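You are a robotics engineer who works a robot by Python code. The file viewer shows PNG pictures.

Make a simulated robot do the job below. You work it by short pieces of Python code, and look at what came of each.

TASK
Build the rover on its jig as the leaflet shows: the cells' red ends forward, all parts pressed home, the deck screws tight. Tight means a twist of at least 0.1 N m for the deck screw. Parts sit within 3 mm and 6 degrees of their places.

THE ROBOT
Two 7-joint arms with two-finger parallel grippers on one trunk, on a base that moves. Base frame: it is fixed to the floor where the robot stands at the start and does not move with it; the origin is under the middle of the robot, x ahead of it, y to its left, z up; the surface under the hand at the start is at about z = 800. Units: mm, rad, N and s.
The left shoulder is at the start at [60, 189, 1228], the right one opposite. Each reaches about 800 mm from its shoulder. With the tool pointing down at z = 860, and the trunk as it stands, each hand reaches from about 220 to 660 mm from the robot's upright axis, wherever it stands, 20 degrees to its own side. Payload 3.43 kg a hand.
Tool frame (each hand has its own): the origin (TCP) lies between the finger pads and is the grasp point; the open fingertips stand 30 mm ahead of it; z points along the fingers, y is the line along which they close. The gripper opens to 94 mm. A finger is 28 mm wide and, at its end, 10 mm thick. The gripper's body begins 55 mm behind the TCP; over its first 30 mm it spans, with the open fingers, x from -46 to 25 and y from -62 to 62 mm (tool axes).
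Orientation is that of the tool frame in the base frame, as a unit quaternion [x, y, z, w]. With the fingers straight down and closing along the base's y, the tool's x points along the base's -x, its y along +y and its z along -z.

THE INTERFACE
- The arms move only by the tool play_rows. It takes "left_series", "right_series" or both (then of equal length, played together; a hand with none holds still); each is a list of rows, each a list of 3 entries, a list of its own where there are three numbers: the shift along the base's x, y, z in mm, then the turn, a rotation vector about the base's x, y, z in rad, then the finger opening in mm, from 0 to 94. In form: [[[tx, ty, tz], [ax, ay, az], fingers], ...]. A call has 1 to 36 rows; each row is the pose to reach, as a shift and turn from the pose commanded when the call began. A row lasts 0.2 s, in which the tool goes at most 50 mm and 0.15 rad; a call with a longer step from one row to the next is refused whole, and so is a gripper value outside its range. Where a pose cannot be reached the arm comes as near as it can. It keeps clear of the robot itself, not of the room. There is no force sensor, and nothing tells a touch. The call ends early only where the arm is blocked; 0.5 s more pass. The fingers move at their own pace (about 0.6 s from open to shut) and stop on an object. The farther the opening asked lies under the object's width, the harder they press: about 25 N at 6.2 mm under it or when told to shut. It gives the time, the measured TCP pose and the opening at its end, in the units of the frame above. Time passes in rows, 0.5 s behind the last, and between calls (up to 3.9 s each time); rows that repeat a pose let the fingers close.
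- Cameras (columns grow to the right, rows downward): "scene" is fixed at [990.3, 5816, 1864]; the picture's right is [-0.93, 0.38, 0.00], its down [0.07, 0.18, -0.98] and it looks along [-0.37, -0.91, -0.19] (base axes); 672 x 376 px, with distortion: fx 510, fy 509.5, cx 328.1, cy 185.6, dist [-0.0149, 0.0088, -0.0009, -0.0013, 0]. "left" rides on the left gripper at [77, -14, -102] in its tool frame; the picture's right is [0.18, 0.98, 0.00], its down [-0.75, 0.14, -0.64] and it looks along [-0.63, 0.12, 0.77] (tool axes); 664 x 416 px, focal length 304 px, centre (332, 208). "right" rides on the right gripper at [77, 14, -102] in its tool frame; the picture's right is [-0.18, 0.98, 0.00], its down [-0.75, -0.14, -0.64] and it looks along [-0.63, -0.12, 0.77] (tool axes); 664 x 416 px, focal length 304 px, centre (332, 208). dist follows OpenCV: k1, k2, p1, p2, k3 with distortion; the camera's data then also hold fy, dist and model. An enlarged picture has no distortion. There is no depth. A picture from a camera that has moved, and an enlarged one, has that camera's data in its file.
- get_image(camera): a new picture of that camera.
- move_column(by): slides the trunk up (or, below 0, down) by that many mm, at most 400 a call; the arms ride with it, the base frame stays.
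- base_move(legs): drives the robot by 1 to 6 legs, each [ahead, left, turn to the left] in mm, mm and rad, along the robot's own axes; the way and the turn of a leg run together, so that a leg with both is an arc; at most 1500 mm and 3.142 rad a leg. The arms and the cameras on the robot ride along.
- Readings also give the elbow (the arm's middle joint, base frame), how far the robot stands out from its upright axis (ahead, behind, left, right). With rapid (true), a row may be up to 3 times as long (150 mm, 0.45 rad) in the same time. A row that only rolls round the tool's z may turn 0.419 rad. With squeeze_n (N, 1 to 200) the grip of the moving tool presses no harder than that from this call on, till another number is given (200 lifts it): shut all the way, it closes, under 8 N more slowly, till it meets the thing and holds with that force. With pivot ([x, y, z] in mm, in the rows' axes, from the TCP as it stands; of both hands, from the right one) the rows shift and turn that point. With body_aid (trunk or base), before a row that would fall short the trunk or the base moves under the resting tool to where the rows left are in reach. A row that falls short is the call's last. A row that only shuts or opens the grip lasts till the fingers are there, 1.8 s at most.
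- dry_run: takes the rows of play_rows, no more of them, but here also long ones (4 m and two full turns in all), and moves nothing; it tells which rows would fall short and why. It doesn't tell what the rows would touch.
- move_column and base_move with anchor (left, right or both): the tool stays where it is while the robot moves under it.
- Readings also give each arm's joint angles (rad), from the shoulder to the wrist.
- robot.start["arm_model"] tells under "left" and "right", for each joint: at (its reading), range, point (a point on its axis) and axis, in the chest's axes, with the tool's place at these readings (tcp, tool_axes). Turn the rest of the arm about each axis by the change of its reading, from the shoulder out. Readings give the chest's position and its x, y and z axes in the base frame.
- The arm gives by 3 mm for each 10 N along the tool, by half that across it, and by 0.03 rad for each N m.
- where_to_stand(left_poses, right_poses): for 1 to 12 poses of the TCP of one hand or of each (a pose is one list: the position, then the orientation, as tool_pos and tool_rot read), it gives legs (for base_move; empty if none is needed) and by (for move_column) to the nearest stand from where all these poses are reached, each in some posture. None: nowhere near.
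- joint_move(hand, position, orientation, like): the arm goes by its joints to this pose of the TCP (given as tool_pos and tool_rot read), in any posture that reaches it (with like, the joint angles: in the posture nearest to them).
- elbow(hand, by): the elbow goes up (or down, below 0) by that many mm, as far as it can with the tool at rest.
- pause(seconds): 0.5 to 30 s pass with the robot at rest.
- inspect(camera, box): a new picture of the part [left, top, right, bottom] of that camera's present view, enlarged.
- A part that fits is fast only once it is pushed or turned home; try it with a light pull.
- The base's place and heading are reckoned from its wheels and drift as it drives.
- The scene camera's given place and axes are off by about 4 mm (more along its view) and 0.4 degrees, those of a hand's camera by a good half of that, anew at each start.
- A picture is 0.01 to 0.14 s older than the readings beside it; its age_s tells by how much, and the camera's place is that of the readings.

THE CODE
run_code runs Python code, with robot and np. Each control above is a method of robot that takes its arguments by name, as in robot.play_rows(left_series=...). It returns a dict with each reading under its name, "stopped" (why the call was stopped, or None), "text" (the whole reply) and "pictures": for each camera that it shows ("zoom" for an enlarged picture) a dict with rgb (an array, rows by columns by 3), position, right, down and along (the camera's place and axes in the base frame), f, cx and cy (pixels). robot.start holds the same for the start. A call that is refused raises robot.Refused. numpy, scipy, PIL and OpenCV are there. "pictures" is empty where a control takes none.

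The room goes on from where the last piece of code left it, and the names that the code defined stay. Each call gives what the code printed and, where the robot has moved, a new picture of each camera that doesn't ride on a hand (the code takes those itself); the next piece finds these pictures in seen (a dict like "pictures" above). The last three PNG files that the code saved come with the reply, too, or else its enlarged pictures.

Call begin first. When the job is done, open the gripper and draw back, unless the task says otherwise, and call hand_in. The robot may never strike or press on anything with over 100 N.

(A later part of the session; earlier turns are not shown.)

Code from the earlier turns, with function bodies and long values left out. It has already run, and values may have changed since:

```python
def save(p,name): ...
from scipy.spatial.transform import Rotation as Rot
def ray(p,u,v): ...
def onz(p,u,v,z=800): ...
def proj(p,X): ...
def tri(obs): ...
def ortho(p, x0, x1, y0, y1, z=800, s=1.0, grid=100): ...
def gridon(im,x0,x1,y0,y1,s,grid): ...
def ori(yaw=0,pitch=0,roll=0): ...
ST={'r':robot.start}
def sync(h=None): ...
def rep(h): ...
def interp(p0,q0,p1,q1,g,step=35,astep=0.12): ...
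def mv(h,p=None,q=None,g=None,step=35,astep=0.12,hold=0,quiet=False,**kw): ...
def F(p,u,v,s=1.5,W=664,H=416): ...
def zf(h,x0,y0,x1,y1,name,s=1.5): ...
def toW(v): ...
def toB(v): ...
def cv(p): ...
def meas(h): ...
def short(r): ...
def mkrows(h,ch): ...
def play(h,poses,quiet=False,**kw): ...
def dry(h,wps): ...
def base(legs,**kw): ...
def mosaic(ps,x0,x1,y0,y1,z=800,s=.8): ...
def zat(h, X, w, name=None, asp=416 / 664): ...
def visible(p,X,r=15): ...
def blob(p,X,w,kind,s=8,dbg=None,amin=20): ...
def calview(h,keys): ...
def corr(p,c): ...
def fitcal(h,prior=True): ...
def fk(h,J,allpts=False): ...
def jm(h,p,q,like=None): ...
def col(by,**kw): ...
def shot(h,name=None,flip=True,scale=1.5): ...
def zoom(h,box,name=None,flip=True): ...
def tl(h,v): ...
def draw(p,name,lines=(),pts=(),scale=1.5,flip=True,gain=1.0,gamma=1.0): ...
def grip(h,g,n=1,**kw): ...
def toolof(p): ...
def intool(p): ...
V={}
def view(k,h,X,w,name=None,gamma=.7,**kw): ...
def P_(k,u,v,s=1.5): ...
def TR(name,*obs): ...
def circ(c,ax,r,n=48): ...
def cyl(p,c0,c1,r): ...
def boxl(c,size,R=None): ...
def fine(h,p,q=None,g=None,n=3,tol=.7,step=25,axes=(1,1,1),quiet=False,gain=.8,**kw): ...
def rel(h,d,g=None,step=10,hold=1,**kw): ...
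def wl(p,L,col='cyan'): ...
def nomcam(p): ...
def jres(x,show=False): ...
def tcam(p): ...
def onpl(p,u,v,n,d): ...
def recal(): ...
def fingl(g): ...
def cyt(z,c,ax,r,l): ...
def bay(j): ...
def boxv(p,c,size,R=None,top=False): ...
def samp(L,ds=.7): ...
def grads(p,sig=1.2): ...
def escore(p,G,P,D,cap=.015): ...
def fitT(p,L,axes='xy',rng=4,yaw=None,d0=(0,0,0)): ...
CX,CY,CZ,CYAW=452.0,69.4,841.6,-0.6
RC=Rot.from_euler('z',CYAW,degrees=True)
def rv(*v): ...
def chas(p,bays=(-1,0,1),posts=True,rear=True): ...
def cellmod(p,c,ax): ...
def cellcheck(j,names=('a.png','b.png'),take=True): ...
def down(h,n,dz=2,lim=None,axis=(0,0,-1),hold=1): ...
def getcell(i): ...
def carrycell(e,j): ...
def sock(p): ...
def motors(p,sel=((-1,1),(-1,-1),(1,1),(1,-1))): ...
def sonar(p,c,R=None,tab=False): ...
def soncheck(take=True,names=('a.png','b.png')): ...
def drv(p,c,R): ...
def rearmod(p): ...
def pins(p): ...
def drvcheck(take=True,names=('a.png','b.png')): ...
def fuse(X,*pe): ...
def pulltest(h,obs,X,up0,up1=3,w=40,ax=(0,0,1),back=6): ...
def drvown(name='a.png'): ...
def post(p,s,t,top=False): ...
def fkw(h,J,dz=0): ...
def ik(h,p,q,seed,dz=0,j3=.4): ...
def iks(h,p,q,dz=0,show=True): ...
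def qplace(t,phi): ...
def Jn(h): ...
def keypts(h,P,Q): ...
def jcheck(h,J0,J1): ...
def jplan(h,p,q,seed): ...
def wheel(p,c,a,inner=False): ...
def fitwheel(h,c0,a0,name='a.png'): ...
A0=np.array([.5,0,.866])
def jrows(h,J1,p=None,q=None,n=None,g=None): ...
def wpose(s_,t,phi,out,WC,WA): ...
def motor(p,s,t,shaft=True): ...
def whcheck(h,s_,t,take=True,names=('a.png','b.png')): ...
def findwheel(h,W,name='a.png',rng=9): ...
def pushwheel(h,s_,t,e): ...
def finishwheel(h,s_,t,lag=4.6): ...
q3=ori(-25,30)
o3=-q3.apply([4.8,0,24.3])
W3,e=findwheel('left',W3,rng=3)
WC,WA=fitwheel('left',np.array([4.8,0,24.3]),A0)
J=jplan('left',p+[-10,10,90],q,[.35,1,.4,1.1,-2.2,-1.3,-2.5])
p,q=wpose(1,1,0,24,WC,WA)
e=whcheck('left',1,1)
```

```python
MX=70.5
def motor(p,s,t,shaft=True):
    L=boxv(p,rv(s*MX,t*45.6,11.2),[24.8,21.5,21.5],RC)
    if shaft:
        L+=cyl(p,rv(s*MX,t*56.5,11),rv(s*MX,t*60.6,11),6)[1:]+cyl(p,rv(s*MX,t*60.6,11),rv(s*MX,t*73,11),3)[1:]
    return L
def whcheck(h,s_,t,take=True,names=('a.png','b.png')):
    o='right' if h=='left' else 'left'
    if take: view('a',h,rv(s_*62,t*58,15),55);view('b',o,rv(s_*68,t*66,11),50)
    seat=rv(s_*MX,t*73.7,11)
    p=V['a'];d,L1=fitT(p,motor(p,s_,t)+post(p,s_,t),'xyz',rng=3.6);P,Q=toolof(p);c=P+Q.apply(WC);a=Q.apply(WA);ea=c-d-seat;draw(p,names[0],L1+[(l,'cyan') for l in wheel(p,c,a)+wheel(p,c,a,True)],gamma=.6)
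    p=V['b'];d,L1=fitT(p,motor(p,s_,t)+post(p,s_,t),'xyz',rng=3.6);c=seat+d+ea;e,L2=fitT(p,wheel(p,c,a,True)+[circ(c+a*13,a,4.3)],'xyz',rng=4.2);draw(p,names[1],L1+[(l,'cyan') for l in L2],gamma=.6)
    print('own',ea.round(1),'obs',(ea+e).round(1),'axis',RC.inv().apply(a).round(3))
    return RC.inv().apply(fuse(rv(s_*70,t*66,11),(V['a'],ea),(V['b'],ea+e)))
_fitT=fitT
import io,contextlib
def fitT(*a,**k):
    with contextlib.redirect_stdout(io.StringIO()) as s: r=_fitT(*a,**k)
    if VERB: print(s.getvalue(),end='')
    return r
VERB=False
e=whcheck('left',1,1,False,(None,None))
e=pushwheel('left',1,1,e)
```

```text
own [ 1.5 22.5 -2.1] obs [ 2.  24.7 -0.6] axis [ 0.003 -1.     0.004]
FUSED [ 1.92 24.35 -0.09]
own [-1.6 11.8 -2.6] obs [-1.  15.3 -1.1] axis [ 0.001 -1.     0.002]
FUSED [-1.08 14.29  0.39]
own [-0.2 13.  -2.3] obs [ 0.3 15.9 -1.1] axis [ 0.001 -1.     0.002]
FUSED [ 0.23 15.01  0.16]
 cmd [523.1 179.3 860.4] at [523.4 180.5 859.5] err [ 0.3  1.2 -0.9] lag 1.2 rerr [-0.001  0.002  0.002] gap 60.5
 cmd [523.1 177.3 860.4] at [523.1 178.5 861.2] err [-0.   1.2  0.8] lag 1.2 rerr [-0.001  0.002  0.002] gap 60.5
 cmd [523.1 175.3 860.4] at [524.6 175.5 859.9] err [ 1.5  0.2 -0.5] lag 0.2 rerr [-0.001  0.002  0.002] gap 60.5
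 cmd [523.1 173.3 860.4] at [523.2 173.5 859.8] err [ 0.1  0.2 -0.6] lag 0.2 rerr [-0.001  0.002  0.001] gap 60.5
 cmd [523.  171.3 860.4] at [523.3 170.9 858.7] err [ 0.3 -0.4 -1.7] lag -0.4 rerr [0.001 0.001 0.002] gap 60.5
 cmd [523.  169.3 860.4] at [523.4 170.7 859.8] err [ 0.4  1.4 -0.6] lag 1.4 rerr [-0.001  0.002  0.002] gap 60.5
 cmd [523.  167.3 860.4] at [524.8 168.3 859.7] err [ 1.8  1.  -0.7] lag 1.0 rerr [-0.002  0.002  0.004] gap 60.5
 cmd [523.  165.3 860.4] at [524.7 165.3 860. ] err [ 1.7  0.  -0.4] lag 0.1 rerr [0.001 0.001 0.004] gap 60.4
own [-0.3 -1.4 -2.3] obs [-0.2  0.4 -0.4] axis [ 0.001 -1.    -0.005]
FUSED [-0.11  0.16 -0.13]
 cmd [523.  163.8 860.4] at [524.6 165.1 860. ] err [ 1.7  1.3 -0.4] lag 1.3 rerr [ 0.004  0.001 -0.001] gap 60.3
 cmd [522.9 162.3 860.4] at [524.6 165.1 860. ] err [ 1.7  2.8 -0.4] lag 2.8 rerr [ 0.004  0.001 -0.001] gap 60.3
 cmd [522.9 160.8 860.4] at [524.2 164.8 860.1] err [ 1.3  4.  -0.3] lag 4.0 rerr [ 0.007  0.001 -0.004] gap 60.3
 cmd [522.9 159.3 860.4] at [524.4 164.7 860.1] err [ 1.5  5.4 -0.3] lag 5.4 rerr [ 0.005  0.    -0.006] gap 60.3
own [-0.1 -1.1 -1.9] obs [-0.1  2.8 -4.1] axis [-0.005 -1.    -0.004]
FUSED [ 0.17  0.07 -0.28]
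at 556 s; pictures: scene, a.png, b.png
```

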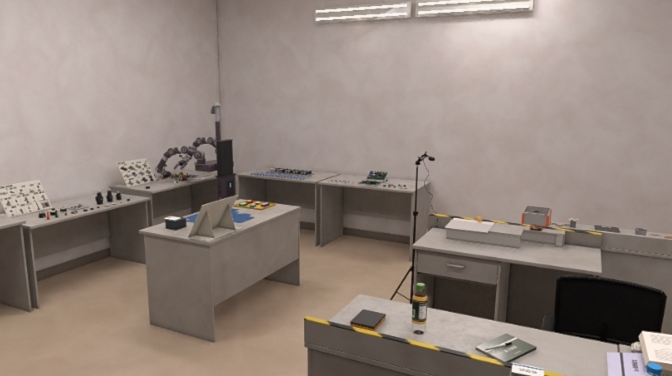

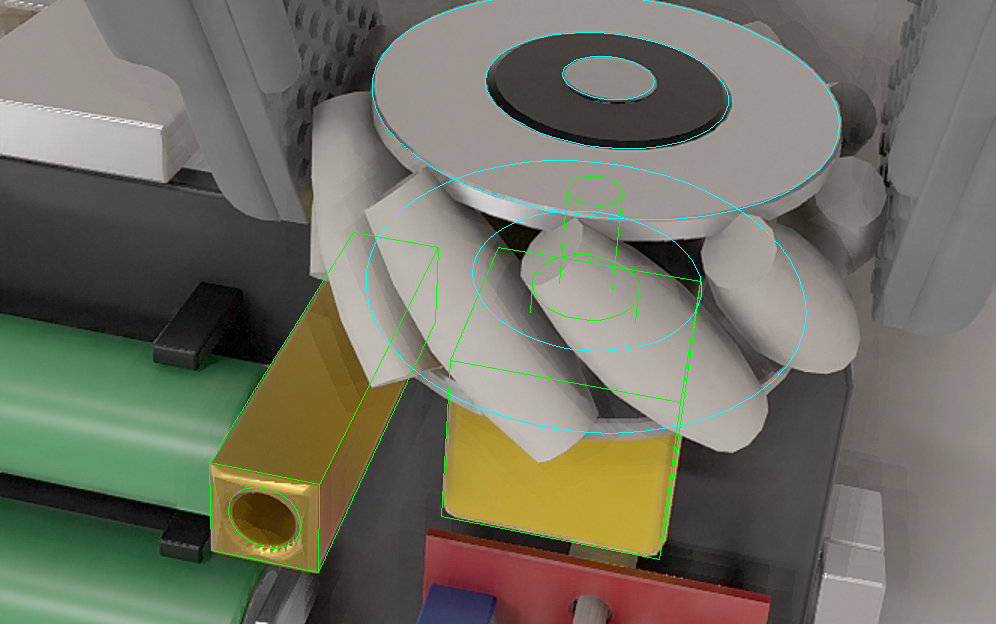

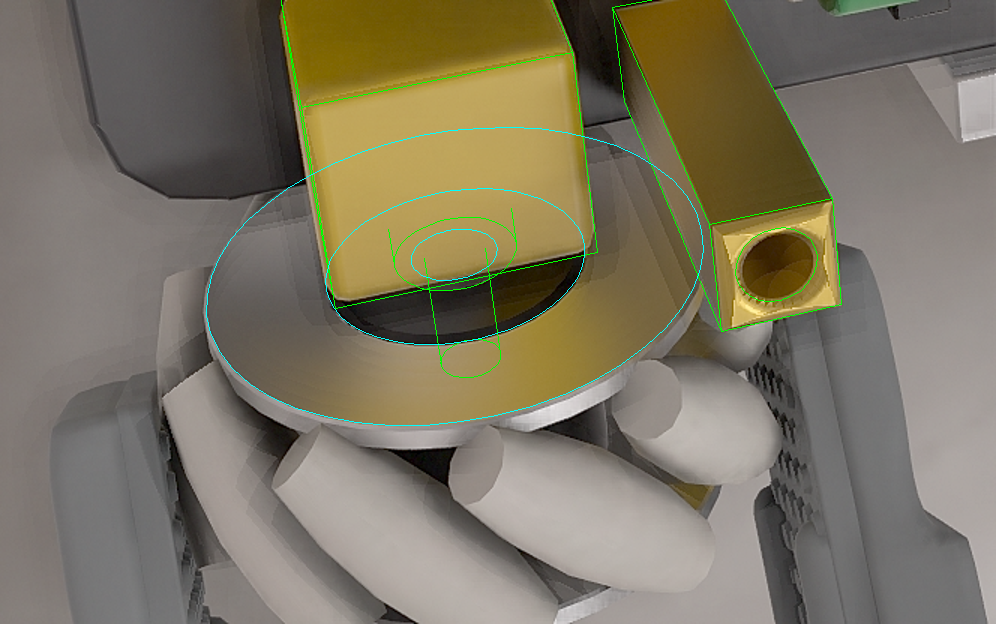

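```python
finishwheel('left',1,1,5)
mv('left',[380,300,1010],quiet=True);rep('left')
mv('right',[450,-100,1000],quiet=True)
W4=np.array([808.,38,813])
for dx in(150,200):
  for yaw in(45,70):
    q=ori(yaw,30);print(dx,yaw);iks('right',W4-[dx,0,0]-q.apply([4.8,0,24.3]),q)
print(ST['r']['stands out'],ST['r']['chest position'])
z=zoom('scene',[150,110,262,215],'b.png',flip=False)
```

```text
left pos [523.5 168.  859.9] err [ 0.5  0.2 -0.5] rerr [0.002 0.001 0.009] gap 60.3 J [0.326, 1.237, 0.269, 1.063, -2.119, -1.304, -2.585] t 558.3
left pos [525.3 209.7 949.2] err [1.9 0.9 0.8] rerr [ 0.001  0.    -0.   ] gap 69.4 J [0.403, 1.058, 0.236, 1.133, -2.206, -1.426, -2.491] t 563.7
left pos [ 382.8  301.3 1010.5] err [2.8 1.3 0.5] rerr [0.001 0.001 0.004] gap 69.4 J [0.731, 0.674, 0.367, 1.511, -2.442, -1.487, -2.717] t 565.5
150 45
   [-0.28  1.22  0.4   0.62 -2.6  -0.49  2.2 ] wrist [ 580.  -40. 1014.]
   [-0.28  1.22  0.4   0.62  0.54  0.49 -0.94] wrist [ 580.  -40. 1014.]
150 70
   [-0.21  1.58  0.21  0.13 -2.61 -0.99  1.89] wrist [ 620.  -66. 1014.]
   [-0.21  1.53  0.15  0.33  0.56  0.91 -1.31] wrist [ 620.  -66. 1014.]
200 45
   [-0.3   1.05  0.4   1.04 -2.21 -0.29  1.81] wrist [ 530.  -40. 1014.]
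   [-0.3   1.05  0.4   1.04  0.93  0.29 -1.33] wrist [ 530.  -40. 1014.]
200 70
   [-0.23  1.15  0.4   0.78 -2.37 -0.65  1.56] wrist [ 570.  -66. 1014.]
   [-0.23  1.15  0.4   0.78  0.77  0.65 -1.58] wrist [ 570.  -66. 1014.]
[511.0, 244.0, 533.0, 333.0] [2.1, -1.7, 1143.4]
at 567 s; pictures: scene, a.png, b.png
```

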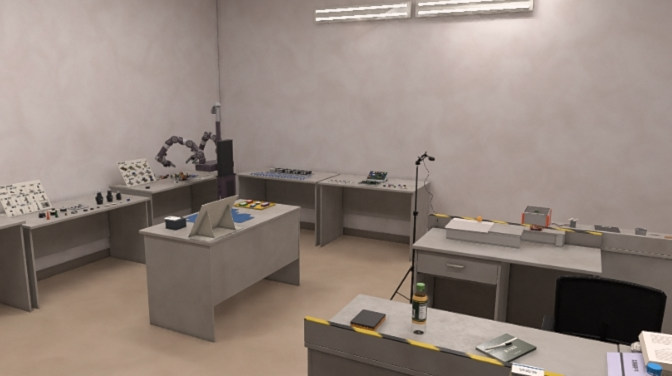

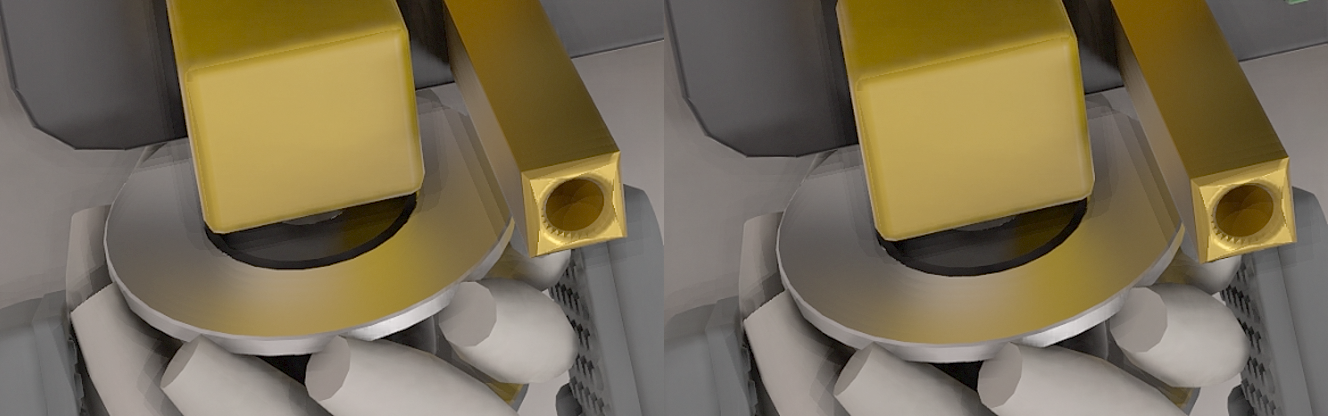

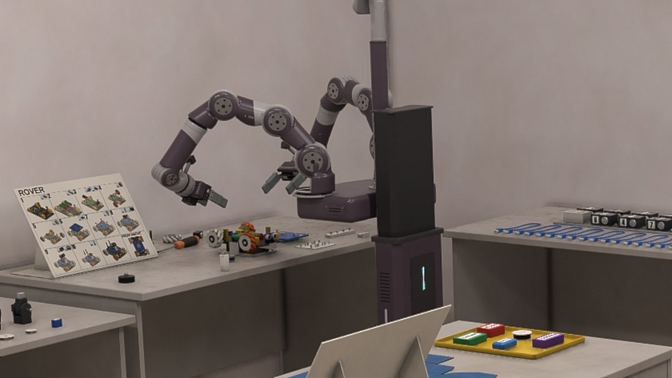

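```python
mv('left',[320,300,1010],quiet=True)
J=jplan('right',[480,-80,990],ori(60,30),[-.1,.7,.4,1.4,-2.4,-.7,1.4])
jrows('right',J,[480,-80,990],ori(60,30))
r=base([[190,0,0]])
q4=ori(58,30);o4=-q4.apply([4.8,0,24.3])
mv('right',W4+o4+[-15,-10,90],q4,g=82)
shot('right','b.png')
W4,e=findwheel('right',W4,rng=14)
```

```text
J [-0.05  0.38  0.4   1.8  -2.06 -0.5   1.19] 0.0 0.0
sweep min [ 375. -235.  923.] max [ 556.  -18. 1153.]
right pos [479.6 -80.2 991.2] err [-0.4 -0.2  1.2] rerr [-0.004  0.    -0.   ] gap 93.8 J [-0.054, 0.454, 0.258, 1.892, -2.042, -0.485, 1.164] t 575.1
None [] W pos [188.352  -2.011   0.   ] head 0.371545209010849 [543.0, 238.0, 534.0, 257.0]
right pos [786.6  21.9 926. ] err [-2.2  0.7 -0.4] rerr [-0.005  0.007  0.003] gap 82.0 J [-0.241, 1.005, 0.033, 1.347, -2.346, -0.503, 1.716] t 578.8
wheel [813.5  40.5 813. ] rel [  23.9   17.7 -113.3]
at 579 s; pictures: scene, b.png, a.png
```

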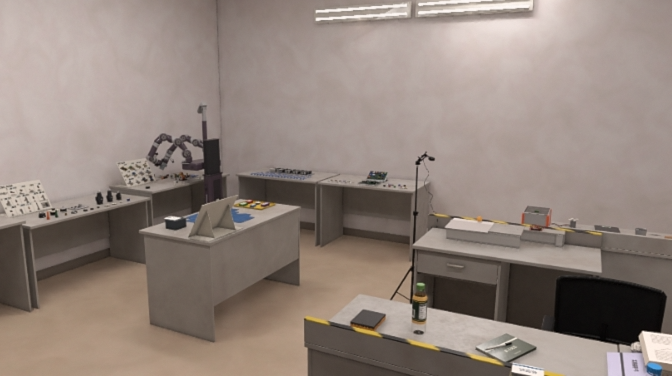

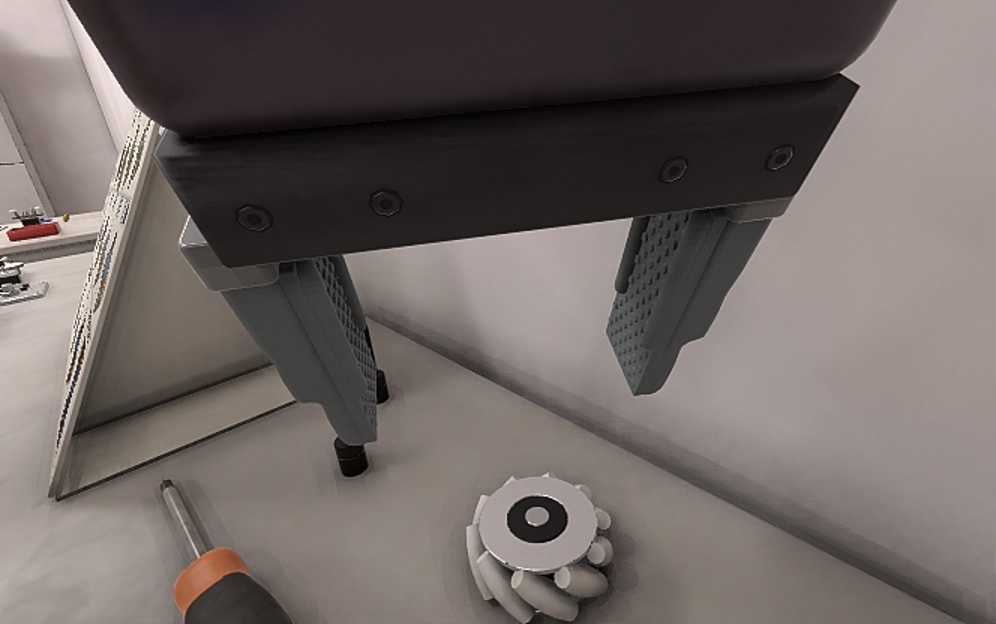

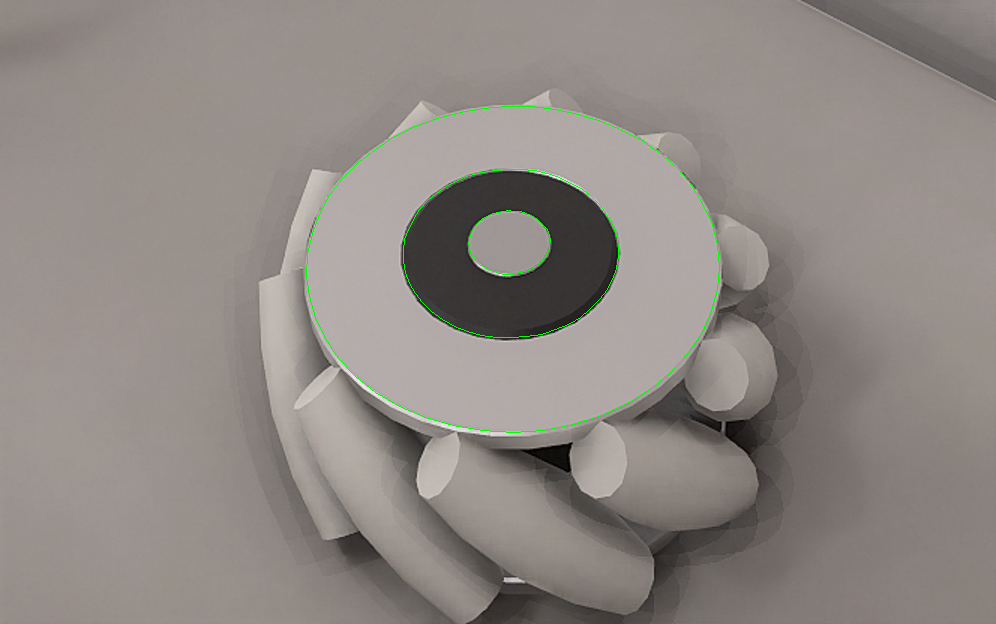

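```python
fine('right',W4+o4+[0,0,32],q4,g=78)
W4,e=findwheel('right',W4,rng=3,name=None);print(e+o4)
d=e+o4;assert np.abs(d[:2]).max()<3.5
rel('right',[d[0]*.8,d[1]*.8,-31.5],step=8)
grip('right',0,2)
rel('right',[-5,0,40],step=8)
WC,WA=fitwheel('right',np.array([4.8,0,24.3]),A0)
mv('right',[680,-80,985],ori(70,30))
r=base([[-190,0,0]])
p,q=wpose(-1,-1,15,40,WC,WA);print(p)
J=jplan('right',p+[10,-10,100],q,[.1,.8,.4,1.6,-1.9,-1.2,-2.5])
```

```text
right at [809.4  33.2 867.6] e [ 0.2 -0.5 -0.8] re [-0.002  0.     0.002] off [-0.8  0.8  0.1] it 2 gap 78.0 J [-0.255, 1.211, 0.017, 1.155, -2.339, -0.492, 1.721]
wheel [813.   41.1 813. ] rel [  3.6   5.2 -55.5]
[ -0.588  -1.615 -32.007]
right pos [808.4  32.1 836.3] err [ 0.4 -1.  -0.8] rerr [-0.002  0.     0.002] gap 78.0 J [-0.253, 1.283, 0.035, 1.101, -2.29, -0.469, 1.665] t 583.1
right pos [809.   32.3 836.4] err [ 1.  -0.9 -0.7] rerr [-0.004  0.004  0.002] gap 60.2 J [-0.253, 1.29, 0.026, 1.094, -2.309, -0.478, 1.684] t 584.1
right pos [804.9  32.5 876.7] err [ 1.9 -0.6 -0.4] rerr [-0.006  0.002  0.002] gap 60.2 J [-0.255, 1.168, 0.031, 1.197, -2.33, -0.485, 1.71] t 585.8
wheel in tool [ 5.6  -0.36 22.75] [ 0.496 -0.     0.868] tilt deg [ 0.01 -0.25] score 0.9500324936612319
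right pos [678.2 -79.7 988.4] err [-1.8  0.3  3.4] rerr [-0.002 -0.006 -0.004] gap 60.2 J [-0.024, 0.525, 0.223, 1.813, -2.168, -0.59, 1.122] t 588.2
None [] W pos [ 1.38  -0.553  0.   ] head 0.6580241065762609 [539.0, 243.0, 534.0, 255.0]
[382.597 -65.405 858.717]
J [ 0.19  0.68  0.4   1.81 -2.   -1.16 -2.59] 0.0 0.0
sweep min [ 328. -235.  889.] max [ 558.  -13. 1101.]
at 590 s; pictures: scene, a.png
```

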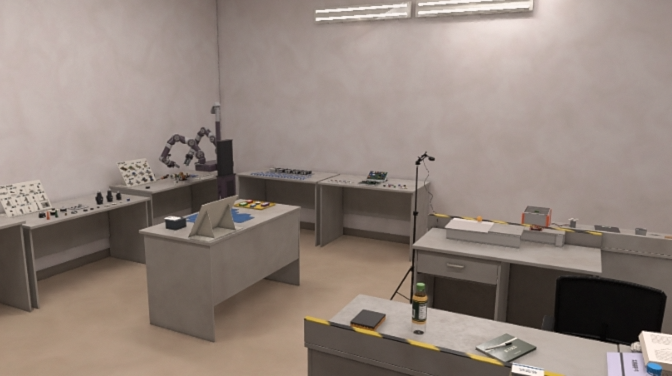

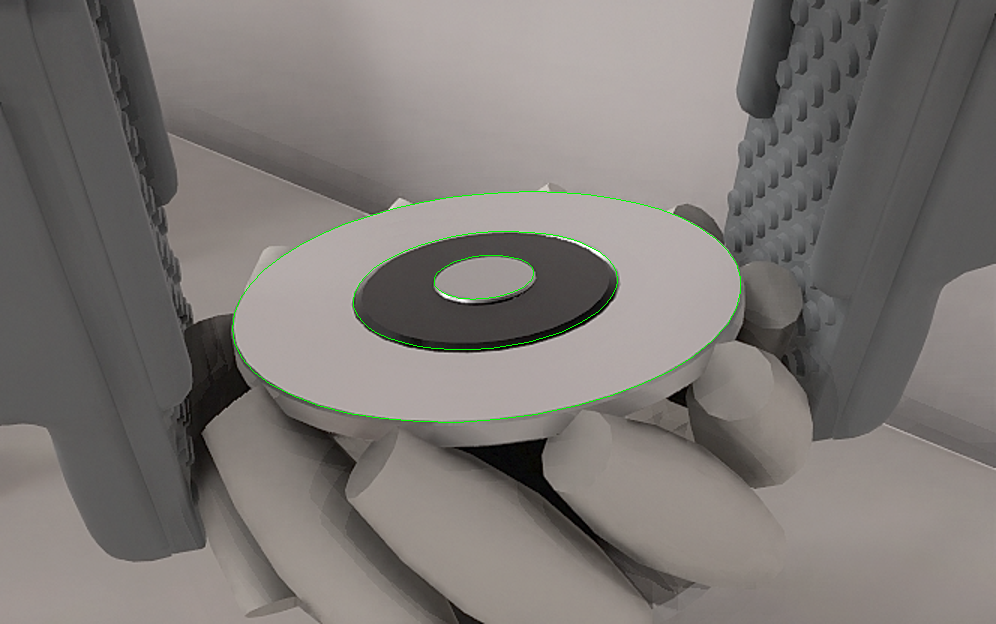

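```python
p,q=wpose(-1,-1,10,40,WC,WA)
J=jplan('right',p+[10,-10,100],q,J)
jrows('right',J,p+[10,-10,100],q)
mv('left',[385,105,950],qplace(1,12),g=94)
def reloc(h,X=None,w=95,mod=None,name='a.png',rng=7,upd=True):
    global CX,CY,CZ,CYAW,RC
    mod=mod or (lambda p:sum([post(p,s,t) for s in(1,-1) for t in(1,-1)],[])+sum([motor(p,s,t,False) for s in(1,-1) for t in(1,-1)],[]))
    p=view('r',h,rv(0,0,20) if X is None else X,w);d,L=_fitT(p,mod(p),'xy',rng=rng)
    c=rv(0,0,0)+d;s=io.StringIO()
    with contextlib.redirect_stdout(s): d2,L=_fitT(p,L,'xy',rng=.6,yaw=c)
    print(s.getvalue(),end='');yaw=float(s.getvalue().split('yaw')[1].split()[0]);draw(p,name,L,gamma=.6)
    if upd: CX,CY=(c+d2)[:2];CYAW+=yaw;RC=Rot.from_euler('z',CYAW,degrees=True);print(CX,CY,CYAW)
reloc('left',rv(-25,0,20),w=85)
```

```text
J [ 0.2   0.66  0.4   1.85 -1.96 -1.14 -2.7 ] 0.0 0.0
sweep min [ 326. -235.  890.] max [ 558.  -14. 1105.]
right pos [390.1 -76.2 958.4] err [-1.9 -0.8 -0.5] rerr [-0.001  0.003  0.004] gap 60.0 J [0.192, 0.419, 0.84, 1.548, -2.0, -1.175, -2.592] t 597.0
left pos [381.9 104.5 949. ] err [-3.1 -0.5 -1. ] rerr [ 0.    -0.007  0.006] gap 94.0 J [0.26, 0.613, 0.56, 1.71, -2.066, -1.168, -2.648] t 599.4
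fit [-1.32 -1.87  0.  ] yaw 0.0 score 0.28
fit [ 0.08 -0.24  0.  ] yaw -0.22 score 0.29
450.7596680095385 67.29160037163783 -0.82
at 599 s; pictures: scene, a.png
```

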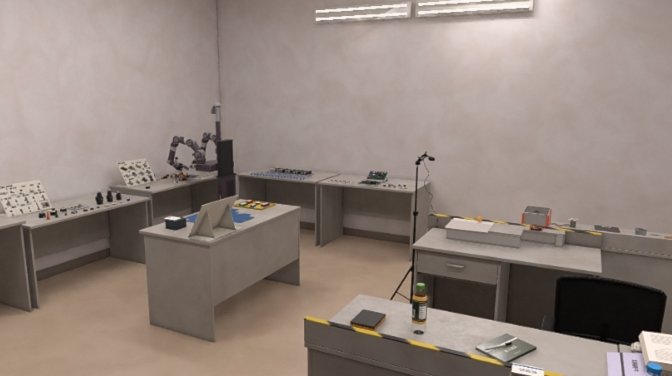

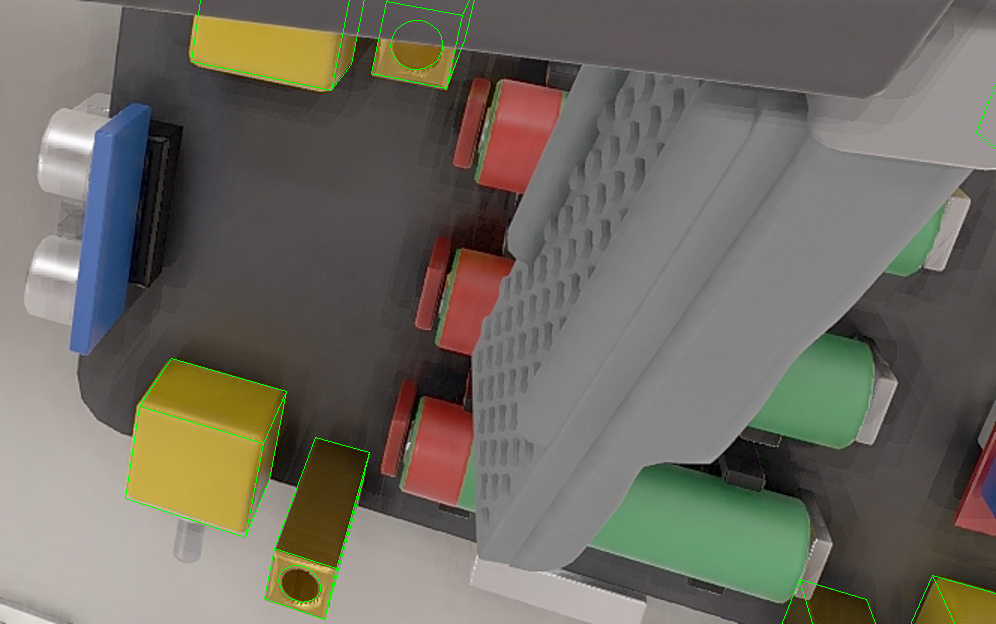

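```python
p,q=wpose(-1,-1,10,24,WC,WA)
mv('right',p+[0,0,40],q,quiet=True)
fine('right',p,q,step=10)
e=whcheck('right',-1,-1)
```

```text
right at [380.1 -50.9 858.9] e [-0.5  0.3  0. ] re [-0.    -0.002 -0.002] off [ 1.7 -0.4  1.4] it 2 gap 60.0 J [0.131, 0.689, 0.939, 1.361, -1.852, -1.096, -2.779]
own [ -0.7 -23.3   0.6] obs [ -0.6 -23.5   0.6] axis [ 0.004  1.    -0.001]
FUSED [ -0.64 -23.43   0.69]
at 603 s; pictures: scene, a.png, b.png
```

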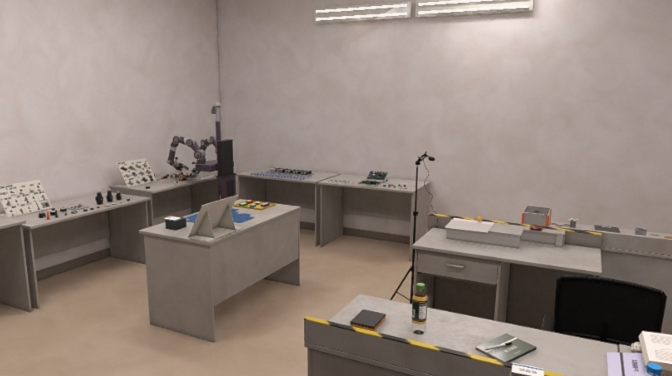

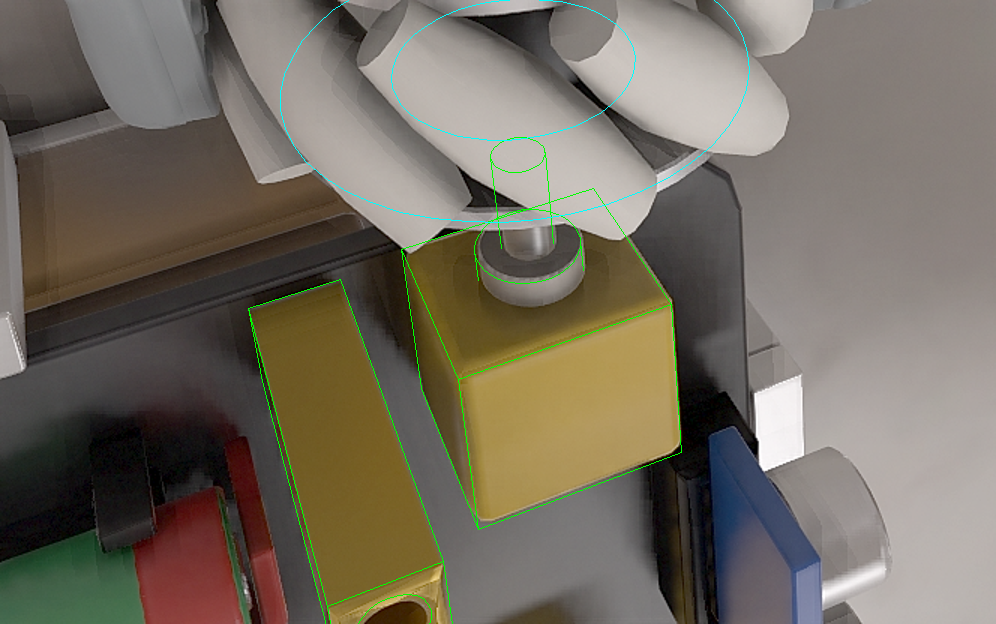

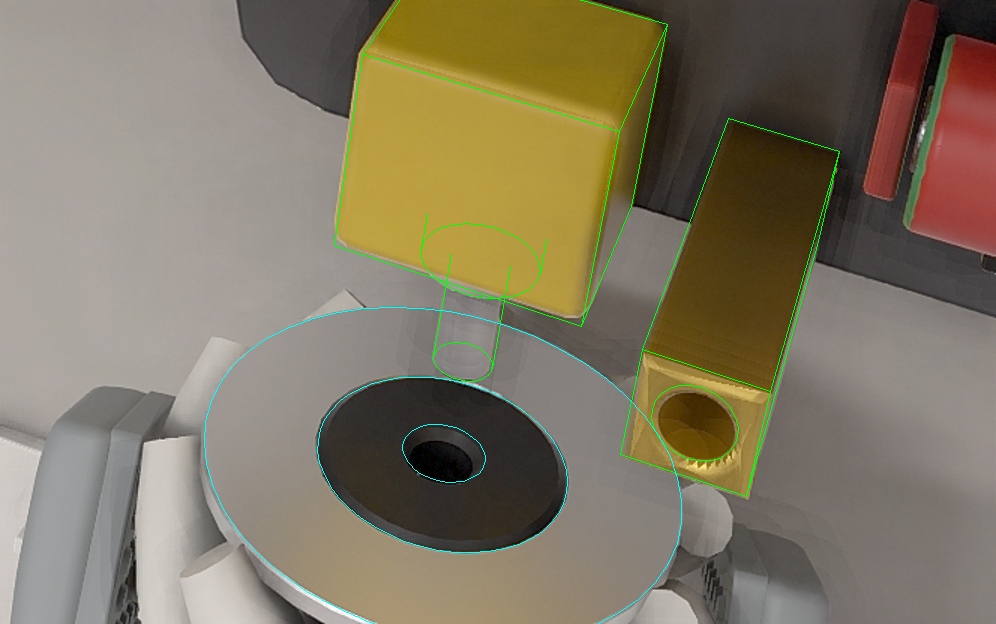

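```python
e=pushwheel('right',-1,-1,e)
```

```text
own [ -0.3 -15.7   1.1] obs [ -0.5 -15.9  -0.2] axis [ 0.003  1.    -0.001]
FUSED [ -0.43 -15.35   0.67]
own [ -0.2 -16.1   0.3] obs [ -0.2 -15.5  -0.3] axis [ 0.002  1.    -0.   ]
FUSED [ -0.35 -15.6   -0.39]
 cmd [382.9 -41.7 859.4] at [380.5 -40.8 859.5] err [-2.4  1.   0.1] lag -0.9 rerr [-0.005  0.002  0.002] gap 60.0
 cmd [382.9 -39.7 859.4] at [380.9 -40.8 859.2] err [-2.1 -1.1 -0.2] lag 1.1 rerr [-0.005  0.     0.001] gap 60.0
 cmd [383.  -37.7 859.4] at [379.9 -38.3 857.9] err [-3.  -0.5 -1.5] lag 0.6 rerr [-0.005  0.002  0.002] gap 60.0
 cmd [383.  -35.7 859.4] at [381.6 -37.2 857. ] err [-1.4 -1.4 -2.4] lag 1.4 rerr [-0.005  0.002  0.002] gap 60.0
 cmd [383.  -33.7 859.4] at [381.  -35.4 857.7] err [-2.1 -1.7 -1.7] lag 1.7 rerr [-0.005  0.002  0.002] gap 60.0
 cmd [383.  -31.7 859.4] at [380.6 -32.3 857.8] err [-2.5 -0.5 -1.6] lag 0.6 rerr [-0.005  0.002  0.002] gap 60.0
 cmd [383.1 -29.7 859.4] at [380.9 -30.3 858.7] err [-2.2 -0.5 -0.7] lag 0.6 rerr [-0.005  0.002  0.002] gap 60.0
 cmd [383.1 -27.7 859.4] at [380.6 -28.  858.4] err [-2.5 -0.3 -1. ] lag 0.3 rerr [-0.005  0.002 -0.002] gap 60.0
own [ 0.  -5.6  4.2] obs [-0.7 -1.2 -1.3] axis [ 0.004  1.    -0.002]
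FUSED [-1.28 -1.59 -1.74]
 cmd [383.1 -26.2 859.4] at [380.7 -27.9 858.4] err [-2.4 -1.6 -1. ] lag 1.7 rerr [-0.005  0.002 -0.002] gap 60.0
 cmd [383.1 -24.7 859.4] at [380.5 -28.4 858.1] err [-2.6 -3.6 -1.3] lag 3.7 rerr [-0.009  0.003 -0.   ] gap 60.0
 cmd [383.2 -23.2 859.4] at [380.  -27.4 857.5] err [-3.1 -4.2 -1.9] lag 4.2 rerr [-0.005  0.002 -0.002] gap 60.0
 cmd [383.2 -21.7 859.4] at [379.9 -27.3 857.9] err [-3.3 -5.5 -1.5] lag 5.6 rerr [-0.006  0.002 -0.006] gap 60.0
own [-0.1 -5.4  4.1] obs [-0.9 -0.9 -1.1] axis [ 0.01   1.    -0.002]
FUSED [-1.42 -1.46 -1.69]
at 612 s; pictures: scene, a.png, b.png
```

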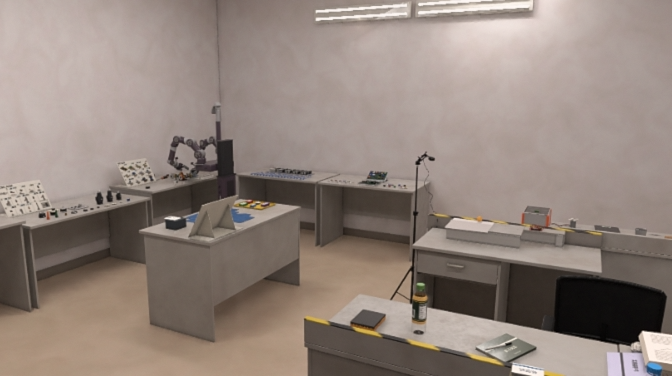

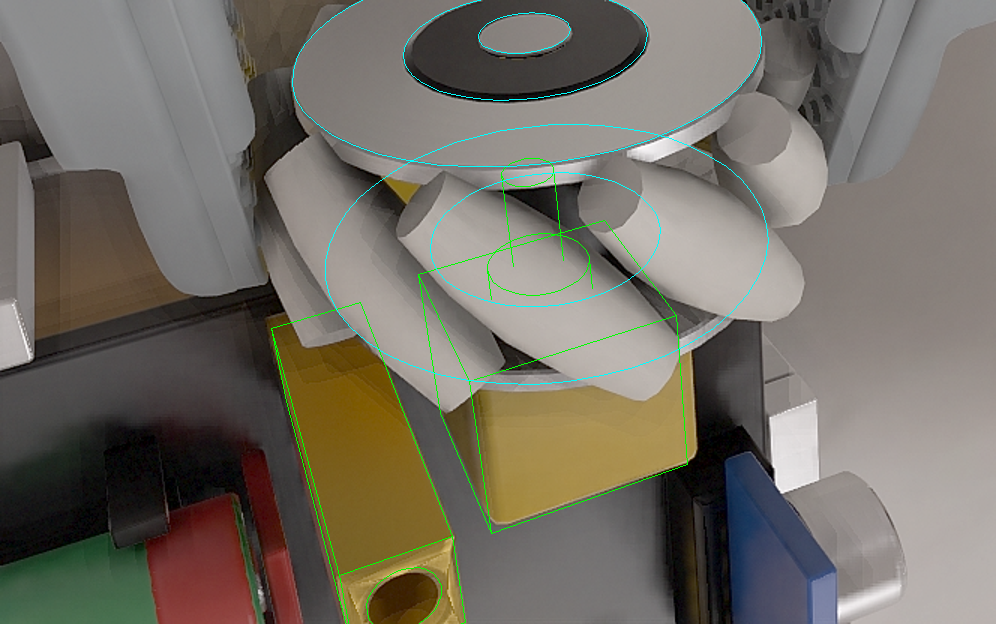

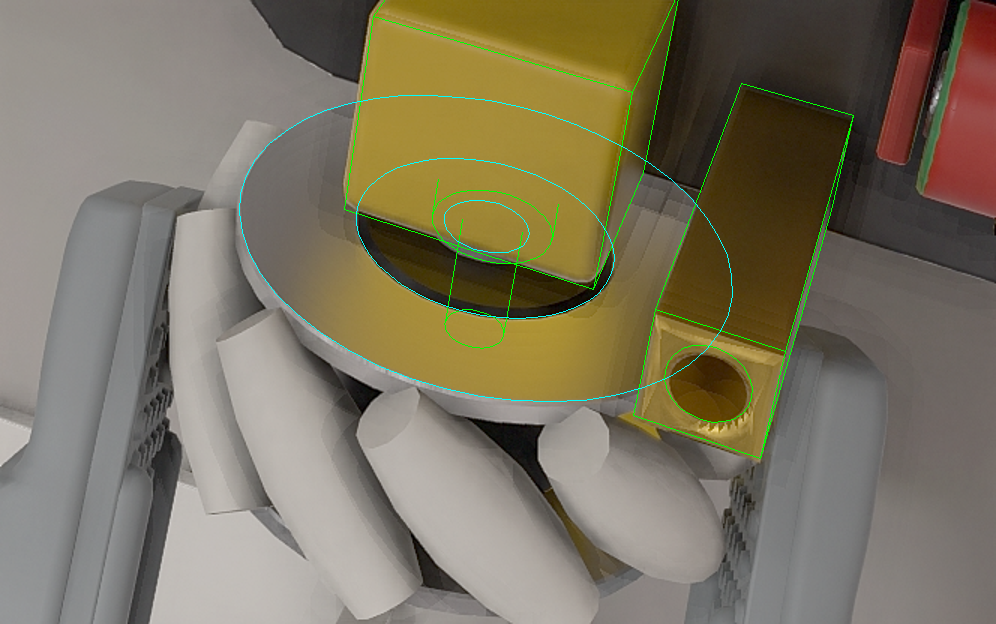

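```python
rel('right',[-1,0,-.7],quiet=True)
finishwheel('right',-1,-1,5.3)
mv('left',[450,100,985],quiet=True)
shot('left','b.png')
```

```text
right pos [380.3 -28.8 857.4] err [-1.8  1.7 -1.3] rerr [-0.003  0.002  0.005] gap 60.1 J [0.065, 0.686, 0.951, 1.358, -1.785, -1.086, -2.782] t 614.5
right pos [379.1 -71.4 945.9] err [-2.4  0.1 -0.8] rerr [-0.004  0.001  0.004] gap 68.8 J [0.188, 0.415, 0.888, 1.555, -1.967, -1.152, -2.646] t 620.1
at 621 s; pictures: scene, a.png, b.png
```

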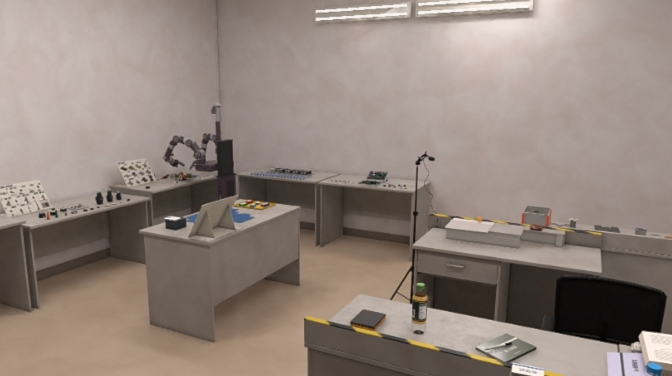

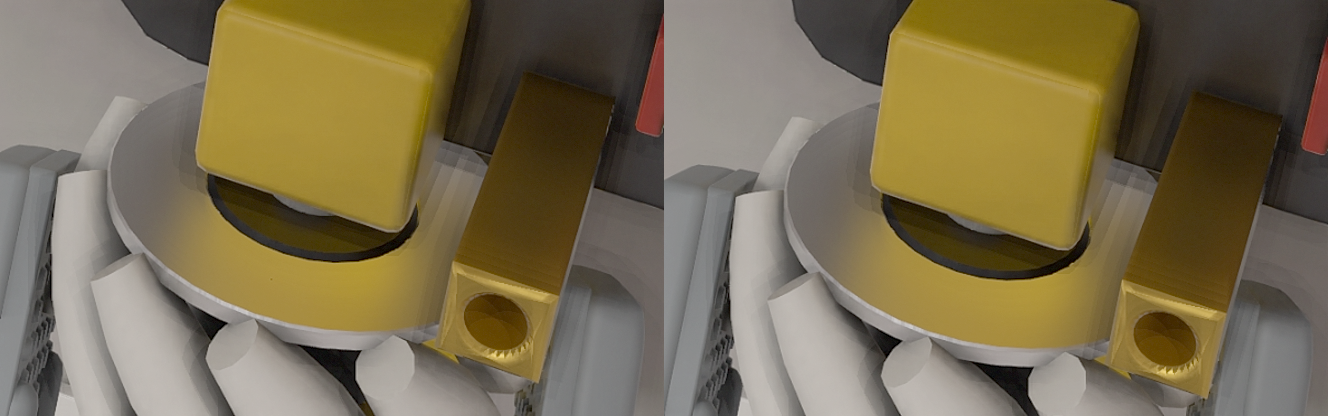

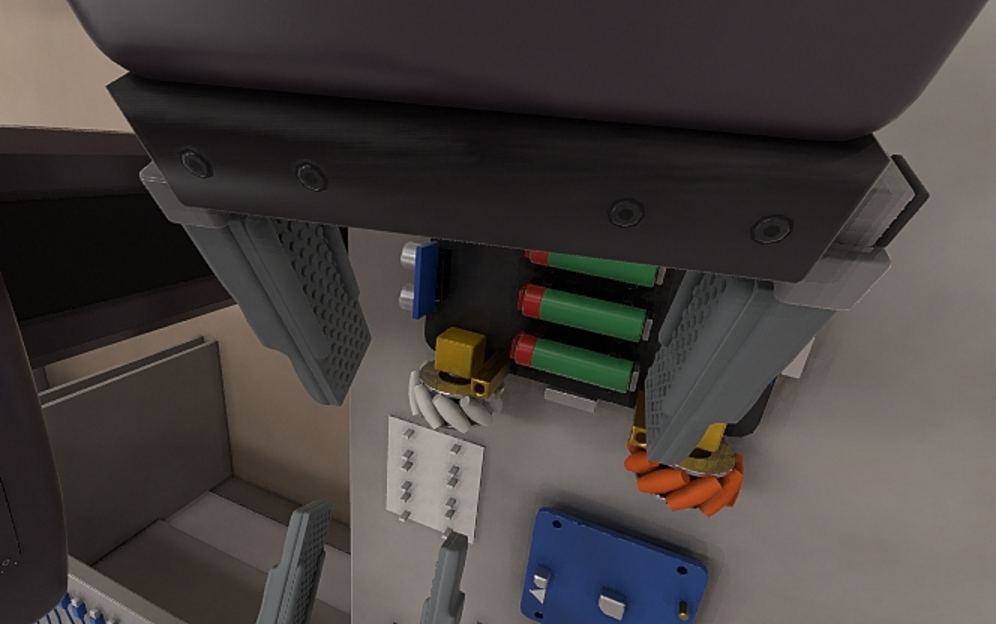

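```python
mv('left',[400,280,1010],quiet=True)
J=jplan('left',[380,330,1000],ori(0,0),[.4,.4,.4,1.8,0,.5,-.4]);jm('left',[380,330,1000],ori(0,0),J)
mv('right',[400,-150,1010],quiet=True)
J=jplan('right',[400,-200,1000],ori(0,0),[0,.4,.4,1.8,0,.5,0]);jm('right',[400,-200,1000],ori(0,0),J)
mv('right',[470,-166,930],ori(0,0),g=94,quiet=True)
view('k1','right',[495,-163,822],85,'a.png')
mv('right',[495,-185,930],ori(90,0),quiet=True)
view('k2','right',[495,-163,822],85,'b.png')
```

```text
J [ 0.41  0.25  0.4   1.86 -0.    0.63 -0.41] 0.0 0.0
sweep min [280. 224. 948.] max [ 622.  497. 1167.]
None []
left pos [ 380.7  329.7 1001.5] err [ 0.7 -0.3  1.5] rerr [ 0.004 -0.     0.002] gap 94.0 J [0.407, 0.3, 0.279, 1.937, -0.007, 0.621, -0.41] t 625.9
J [ 0.04  0.21  0.4   1.92  0.    0.62 -0.03] 0.0 0.0
sweep min [ 300. -349.  946.] max [ 617.  -91. 1156.]
None []
right pos [ 400.6 -199.1 1000.1] err [0.6 0.9 0.1] rerr [-0.003  0.001 -0.003] gap 68.8 J [0.037, 0.23, 0.344, 1.951, -0.007, 0.616, -0.019] t 630.0
at 634 s; pictures: scene, a.png, b.png
```

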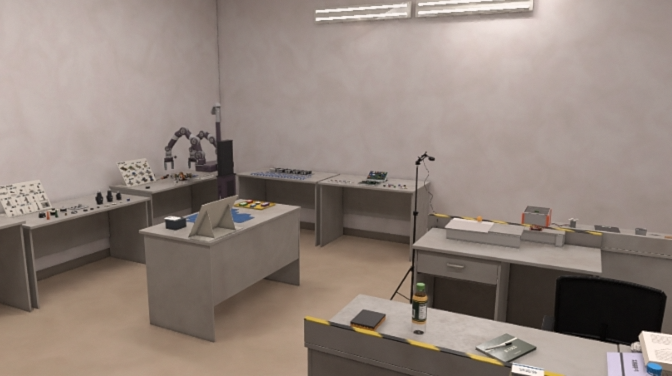

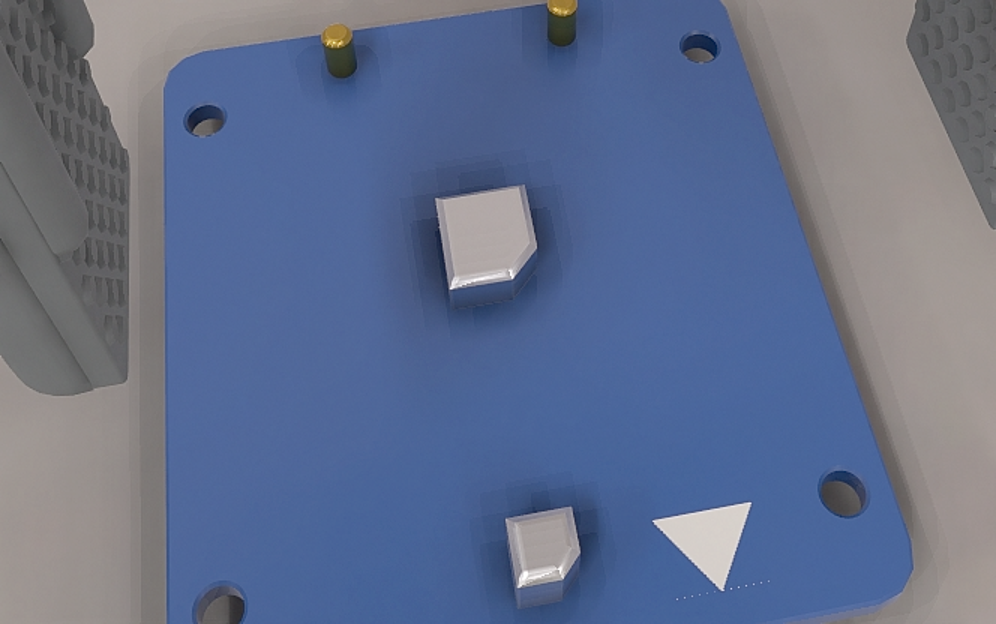

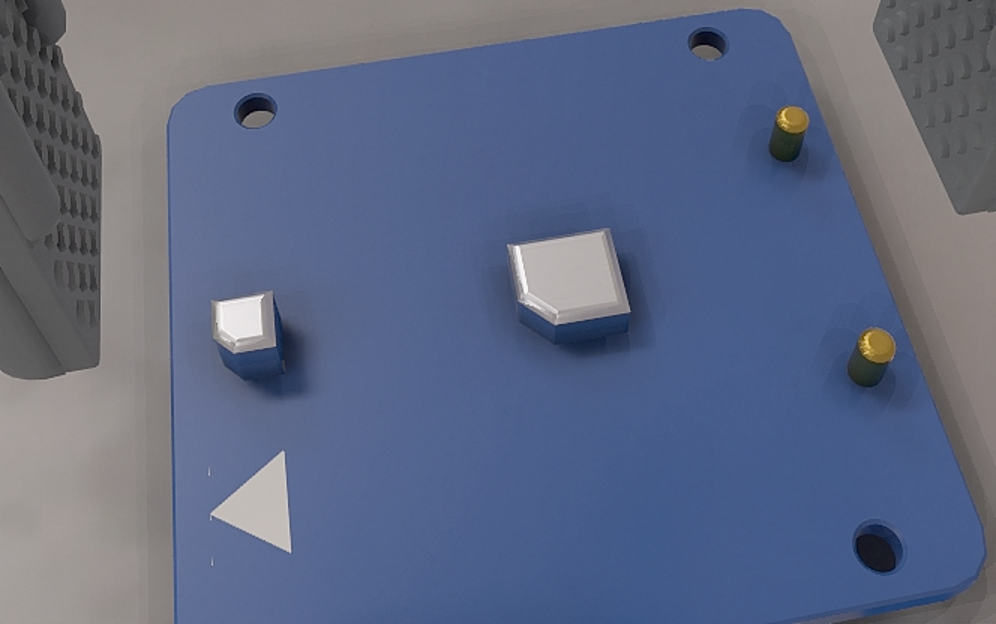

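```python
H=[TR('hole',('k1',*a),('k2',*b)) for a,b in(((205,120),(707,43)),((699,46),(879,547)),((219,606),(255,110)))]
DK=(H[1]+H[2])/2;ex=H[0]-H[2];ey=H[0]-H[1];dyaw=(np.degrees(np.arctan2(ex[1],ex[0]))+np.degrees(np.arctan2(-ey[0],ey[1])))/2;print(DK,dyaw,np.linalg.norm(ex),np.linalg.norm(ey))
RD=Rot.from_euler('z',dyaw,degrees=True)
for n,a,b in(('big',(436,198),(610,229)),('big',(525,185),(630,312)),('big',(448,290),(507,245)),('big',(537,246),(554,324)),('big',(513,280),(517,302)),('sm',(505,518),(273,291)),('sm',(573,506),(277,346)),('sm',(514,588),(212,301)),('sm',(581,551),(236,353)),('sm',(562,580),(214,338)),('pin',(337,35),(792,118)),('pin',(562,4),(877,343)),('tri',(722,591),(210,514)),('tri',(652,521),(284,450)),('tri',(751,502),(291,553))):
    X,e=tri([P_('k1',*a),P_('k2',*b)]);print(n,RD.inv().apply(X-DK).round(1),e)
for k,u,v in(('k1',165,300),('k1',820,300),('k1',450,15),('k1',800,612),('k2',170,300),('k2',880,260),('k2',500,42),('k2',900,603),('k1',184,121),('k1',227,119)):print(RD.inv().apply(onz(*P_(k,u,v),DK[2])-DK).round(1))
```

```text
hole [ 545.5 -114.2  821.2] [0.54, 0.54]
hole [ 545.  -211.8  821.1] [0.3, 0.3]
hole [ 456.3 -113.7  821.9] [0.32, 0.32]
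[ 500.629 -162.754  821.508] -0.30650897283230527 89.22467781742685 97.56190949810438
big [15.   7.8  7.2] [0.45, 0.45]
big [14.7 -8.   7.5] [0.52, 0.52]
big [-2.9  8.2  7. ] [0.38, 0.38]
big [ 2.  -7.9  8. ] [0.39, 0.39]
big [-3.3 -2.8  7.4] [0.46, 0.46]
sm [-42.8   5.2  10.2] [0.43, 0.43]
sm [-42.9  -4.9  10.6] [0.62, 0.62]
sm [-52.7   5.4   9.8] [0.31, 0.31]
sm [-49.4  -4.8  10.5] [0.59, 0.59]
sm [-52.8  -1.4  10.1] [0.54, 0.54]
pin [51.6 21.7 11. ] [0.52, 0.52]
pin [ 51.6 -21.9  10.7] [0.58, 0.58]
tri [-56.  -25.6  -0. ] [0.44, 0.44]
tri [-44.  -17.6  -0.1] [0.47, 0.47]
tri [-44.  -33.6  -0.1] [0.42, 0.42]
[ 7.2 56.2  0. ]
[-13.3 -55.3   0. ]
[60.7 -1.1  0. ]
[-61.4 -36.5   0. ]
[-61.2  12.4   0. ]
[61.9 -2.6  0. ]
[ 4.5 56.8  0. ]
[ 45.  -56.9   0. ]
[44.3 52.3  0. ]
[43.3 44.3  0. ]
at 634 s; pictures: none, as the robot has not moved
```

```python
DK[2]=821.0
def pegl(p,c,R,sx,sy,h,cut):
    pts=np.array([[sx/2,sy/2],[sx/2,-sy/2],[-sx/2+cut,-sy/2],[-sx/2,-sy/2+cut],[-sx/2,sy/2],[sx/2,sy/2]])
    L=[c+R.apply(np.c_[pts,np.full(6,h)])];e=R.inv().apply(p['position']-c)[:2]
    for a,b in zip(pts[:-1],pts[1:]):
        n=np.array([-(b-a)[1],(b-a)[0]])
        if n@(e-a)>0:L.append(c+R.apply([[*a,h],[*a,0],[*b,0],[*b,h]]))
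    return L
def deck(p,c,R,big=True,small=True,pn=True,edge=True):
    c=np.array(c,float);f=lambda *v:c+R.apply(np.array(v,float));zz=R.apply([0,0,1]);L=[circ(f(45*s,49*t,0),zz,4,24) for s in(1,-1) for t in(1,-1)]
    if edge:
        for s in(1,-1):L+=[np.array([f(61.5*s,-48,0),f(61.5*s,48,0)]),np.array([f(-53,56.3*s,0),f(53,56.3*s,0)])]
    L.append(np.array([f(-56,-25.6,0),f(-44,-17.6,0),f(-44,-33.6,0),f(-56,-25.6,0)]))
    if big:L+=pegl(p,f(6,0,0),R,18,16,7.2,5)
    if small:L+=pegl(p,f(-48,0,0),R,10,10,10.2,3.5)
    if pn:
        for t in(1,-1):L+=cyl(p,f(52,22*t,0),f(52,22*t,10.5),2.5)[1:]
    return L
VERB=True
p=V['k2'];d,L=fitT(p,deck(p,DK,RD),'xyz',yaw=DK);draw(p,'b.png',L,gamma=.7)
VERB=False
mv('left',[440,69,985],ori(0,0),quiet=True)
reloc('left',rv(10,0,20),w=125,name='a.png')
draw(V['r'],'a.png',gamma=.6)
```

```text
fit [0.28 0.32 0.37] yaw -0.13 score 0.79
fit [2.6  0.69 0.  ] yaw 0.0 score 0.57
fit [0.15 0.05 0.  ] yaw -0.32 score 0.59
453.5050318008781 68.0320540187645 -1.14
at 637 s; pictures: scene, b.png, a.png
```

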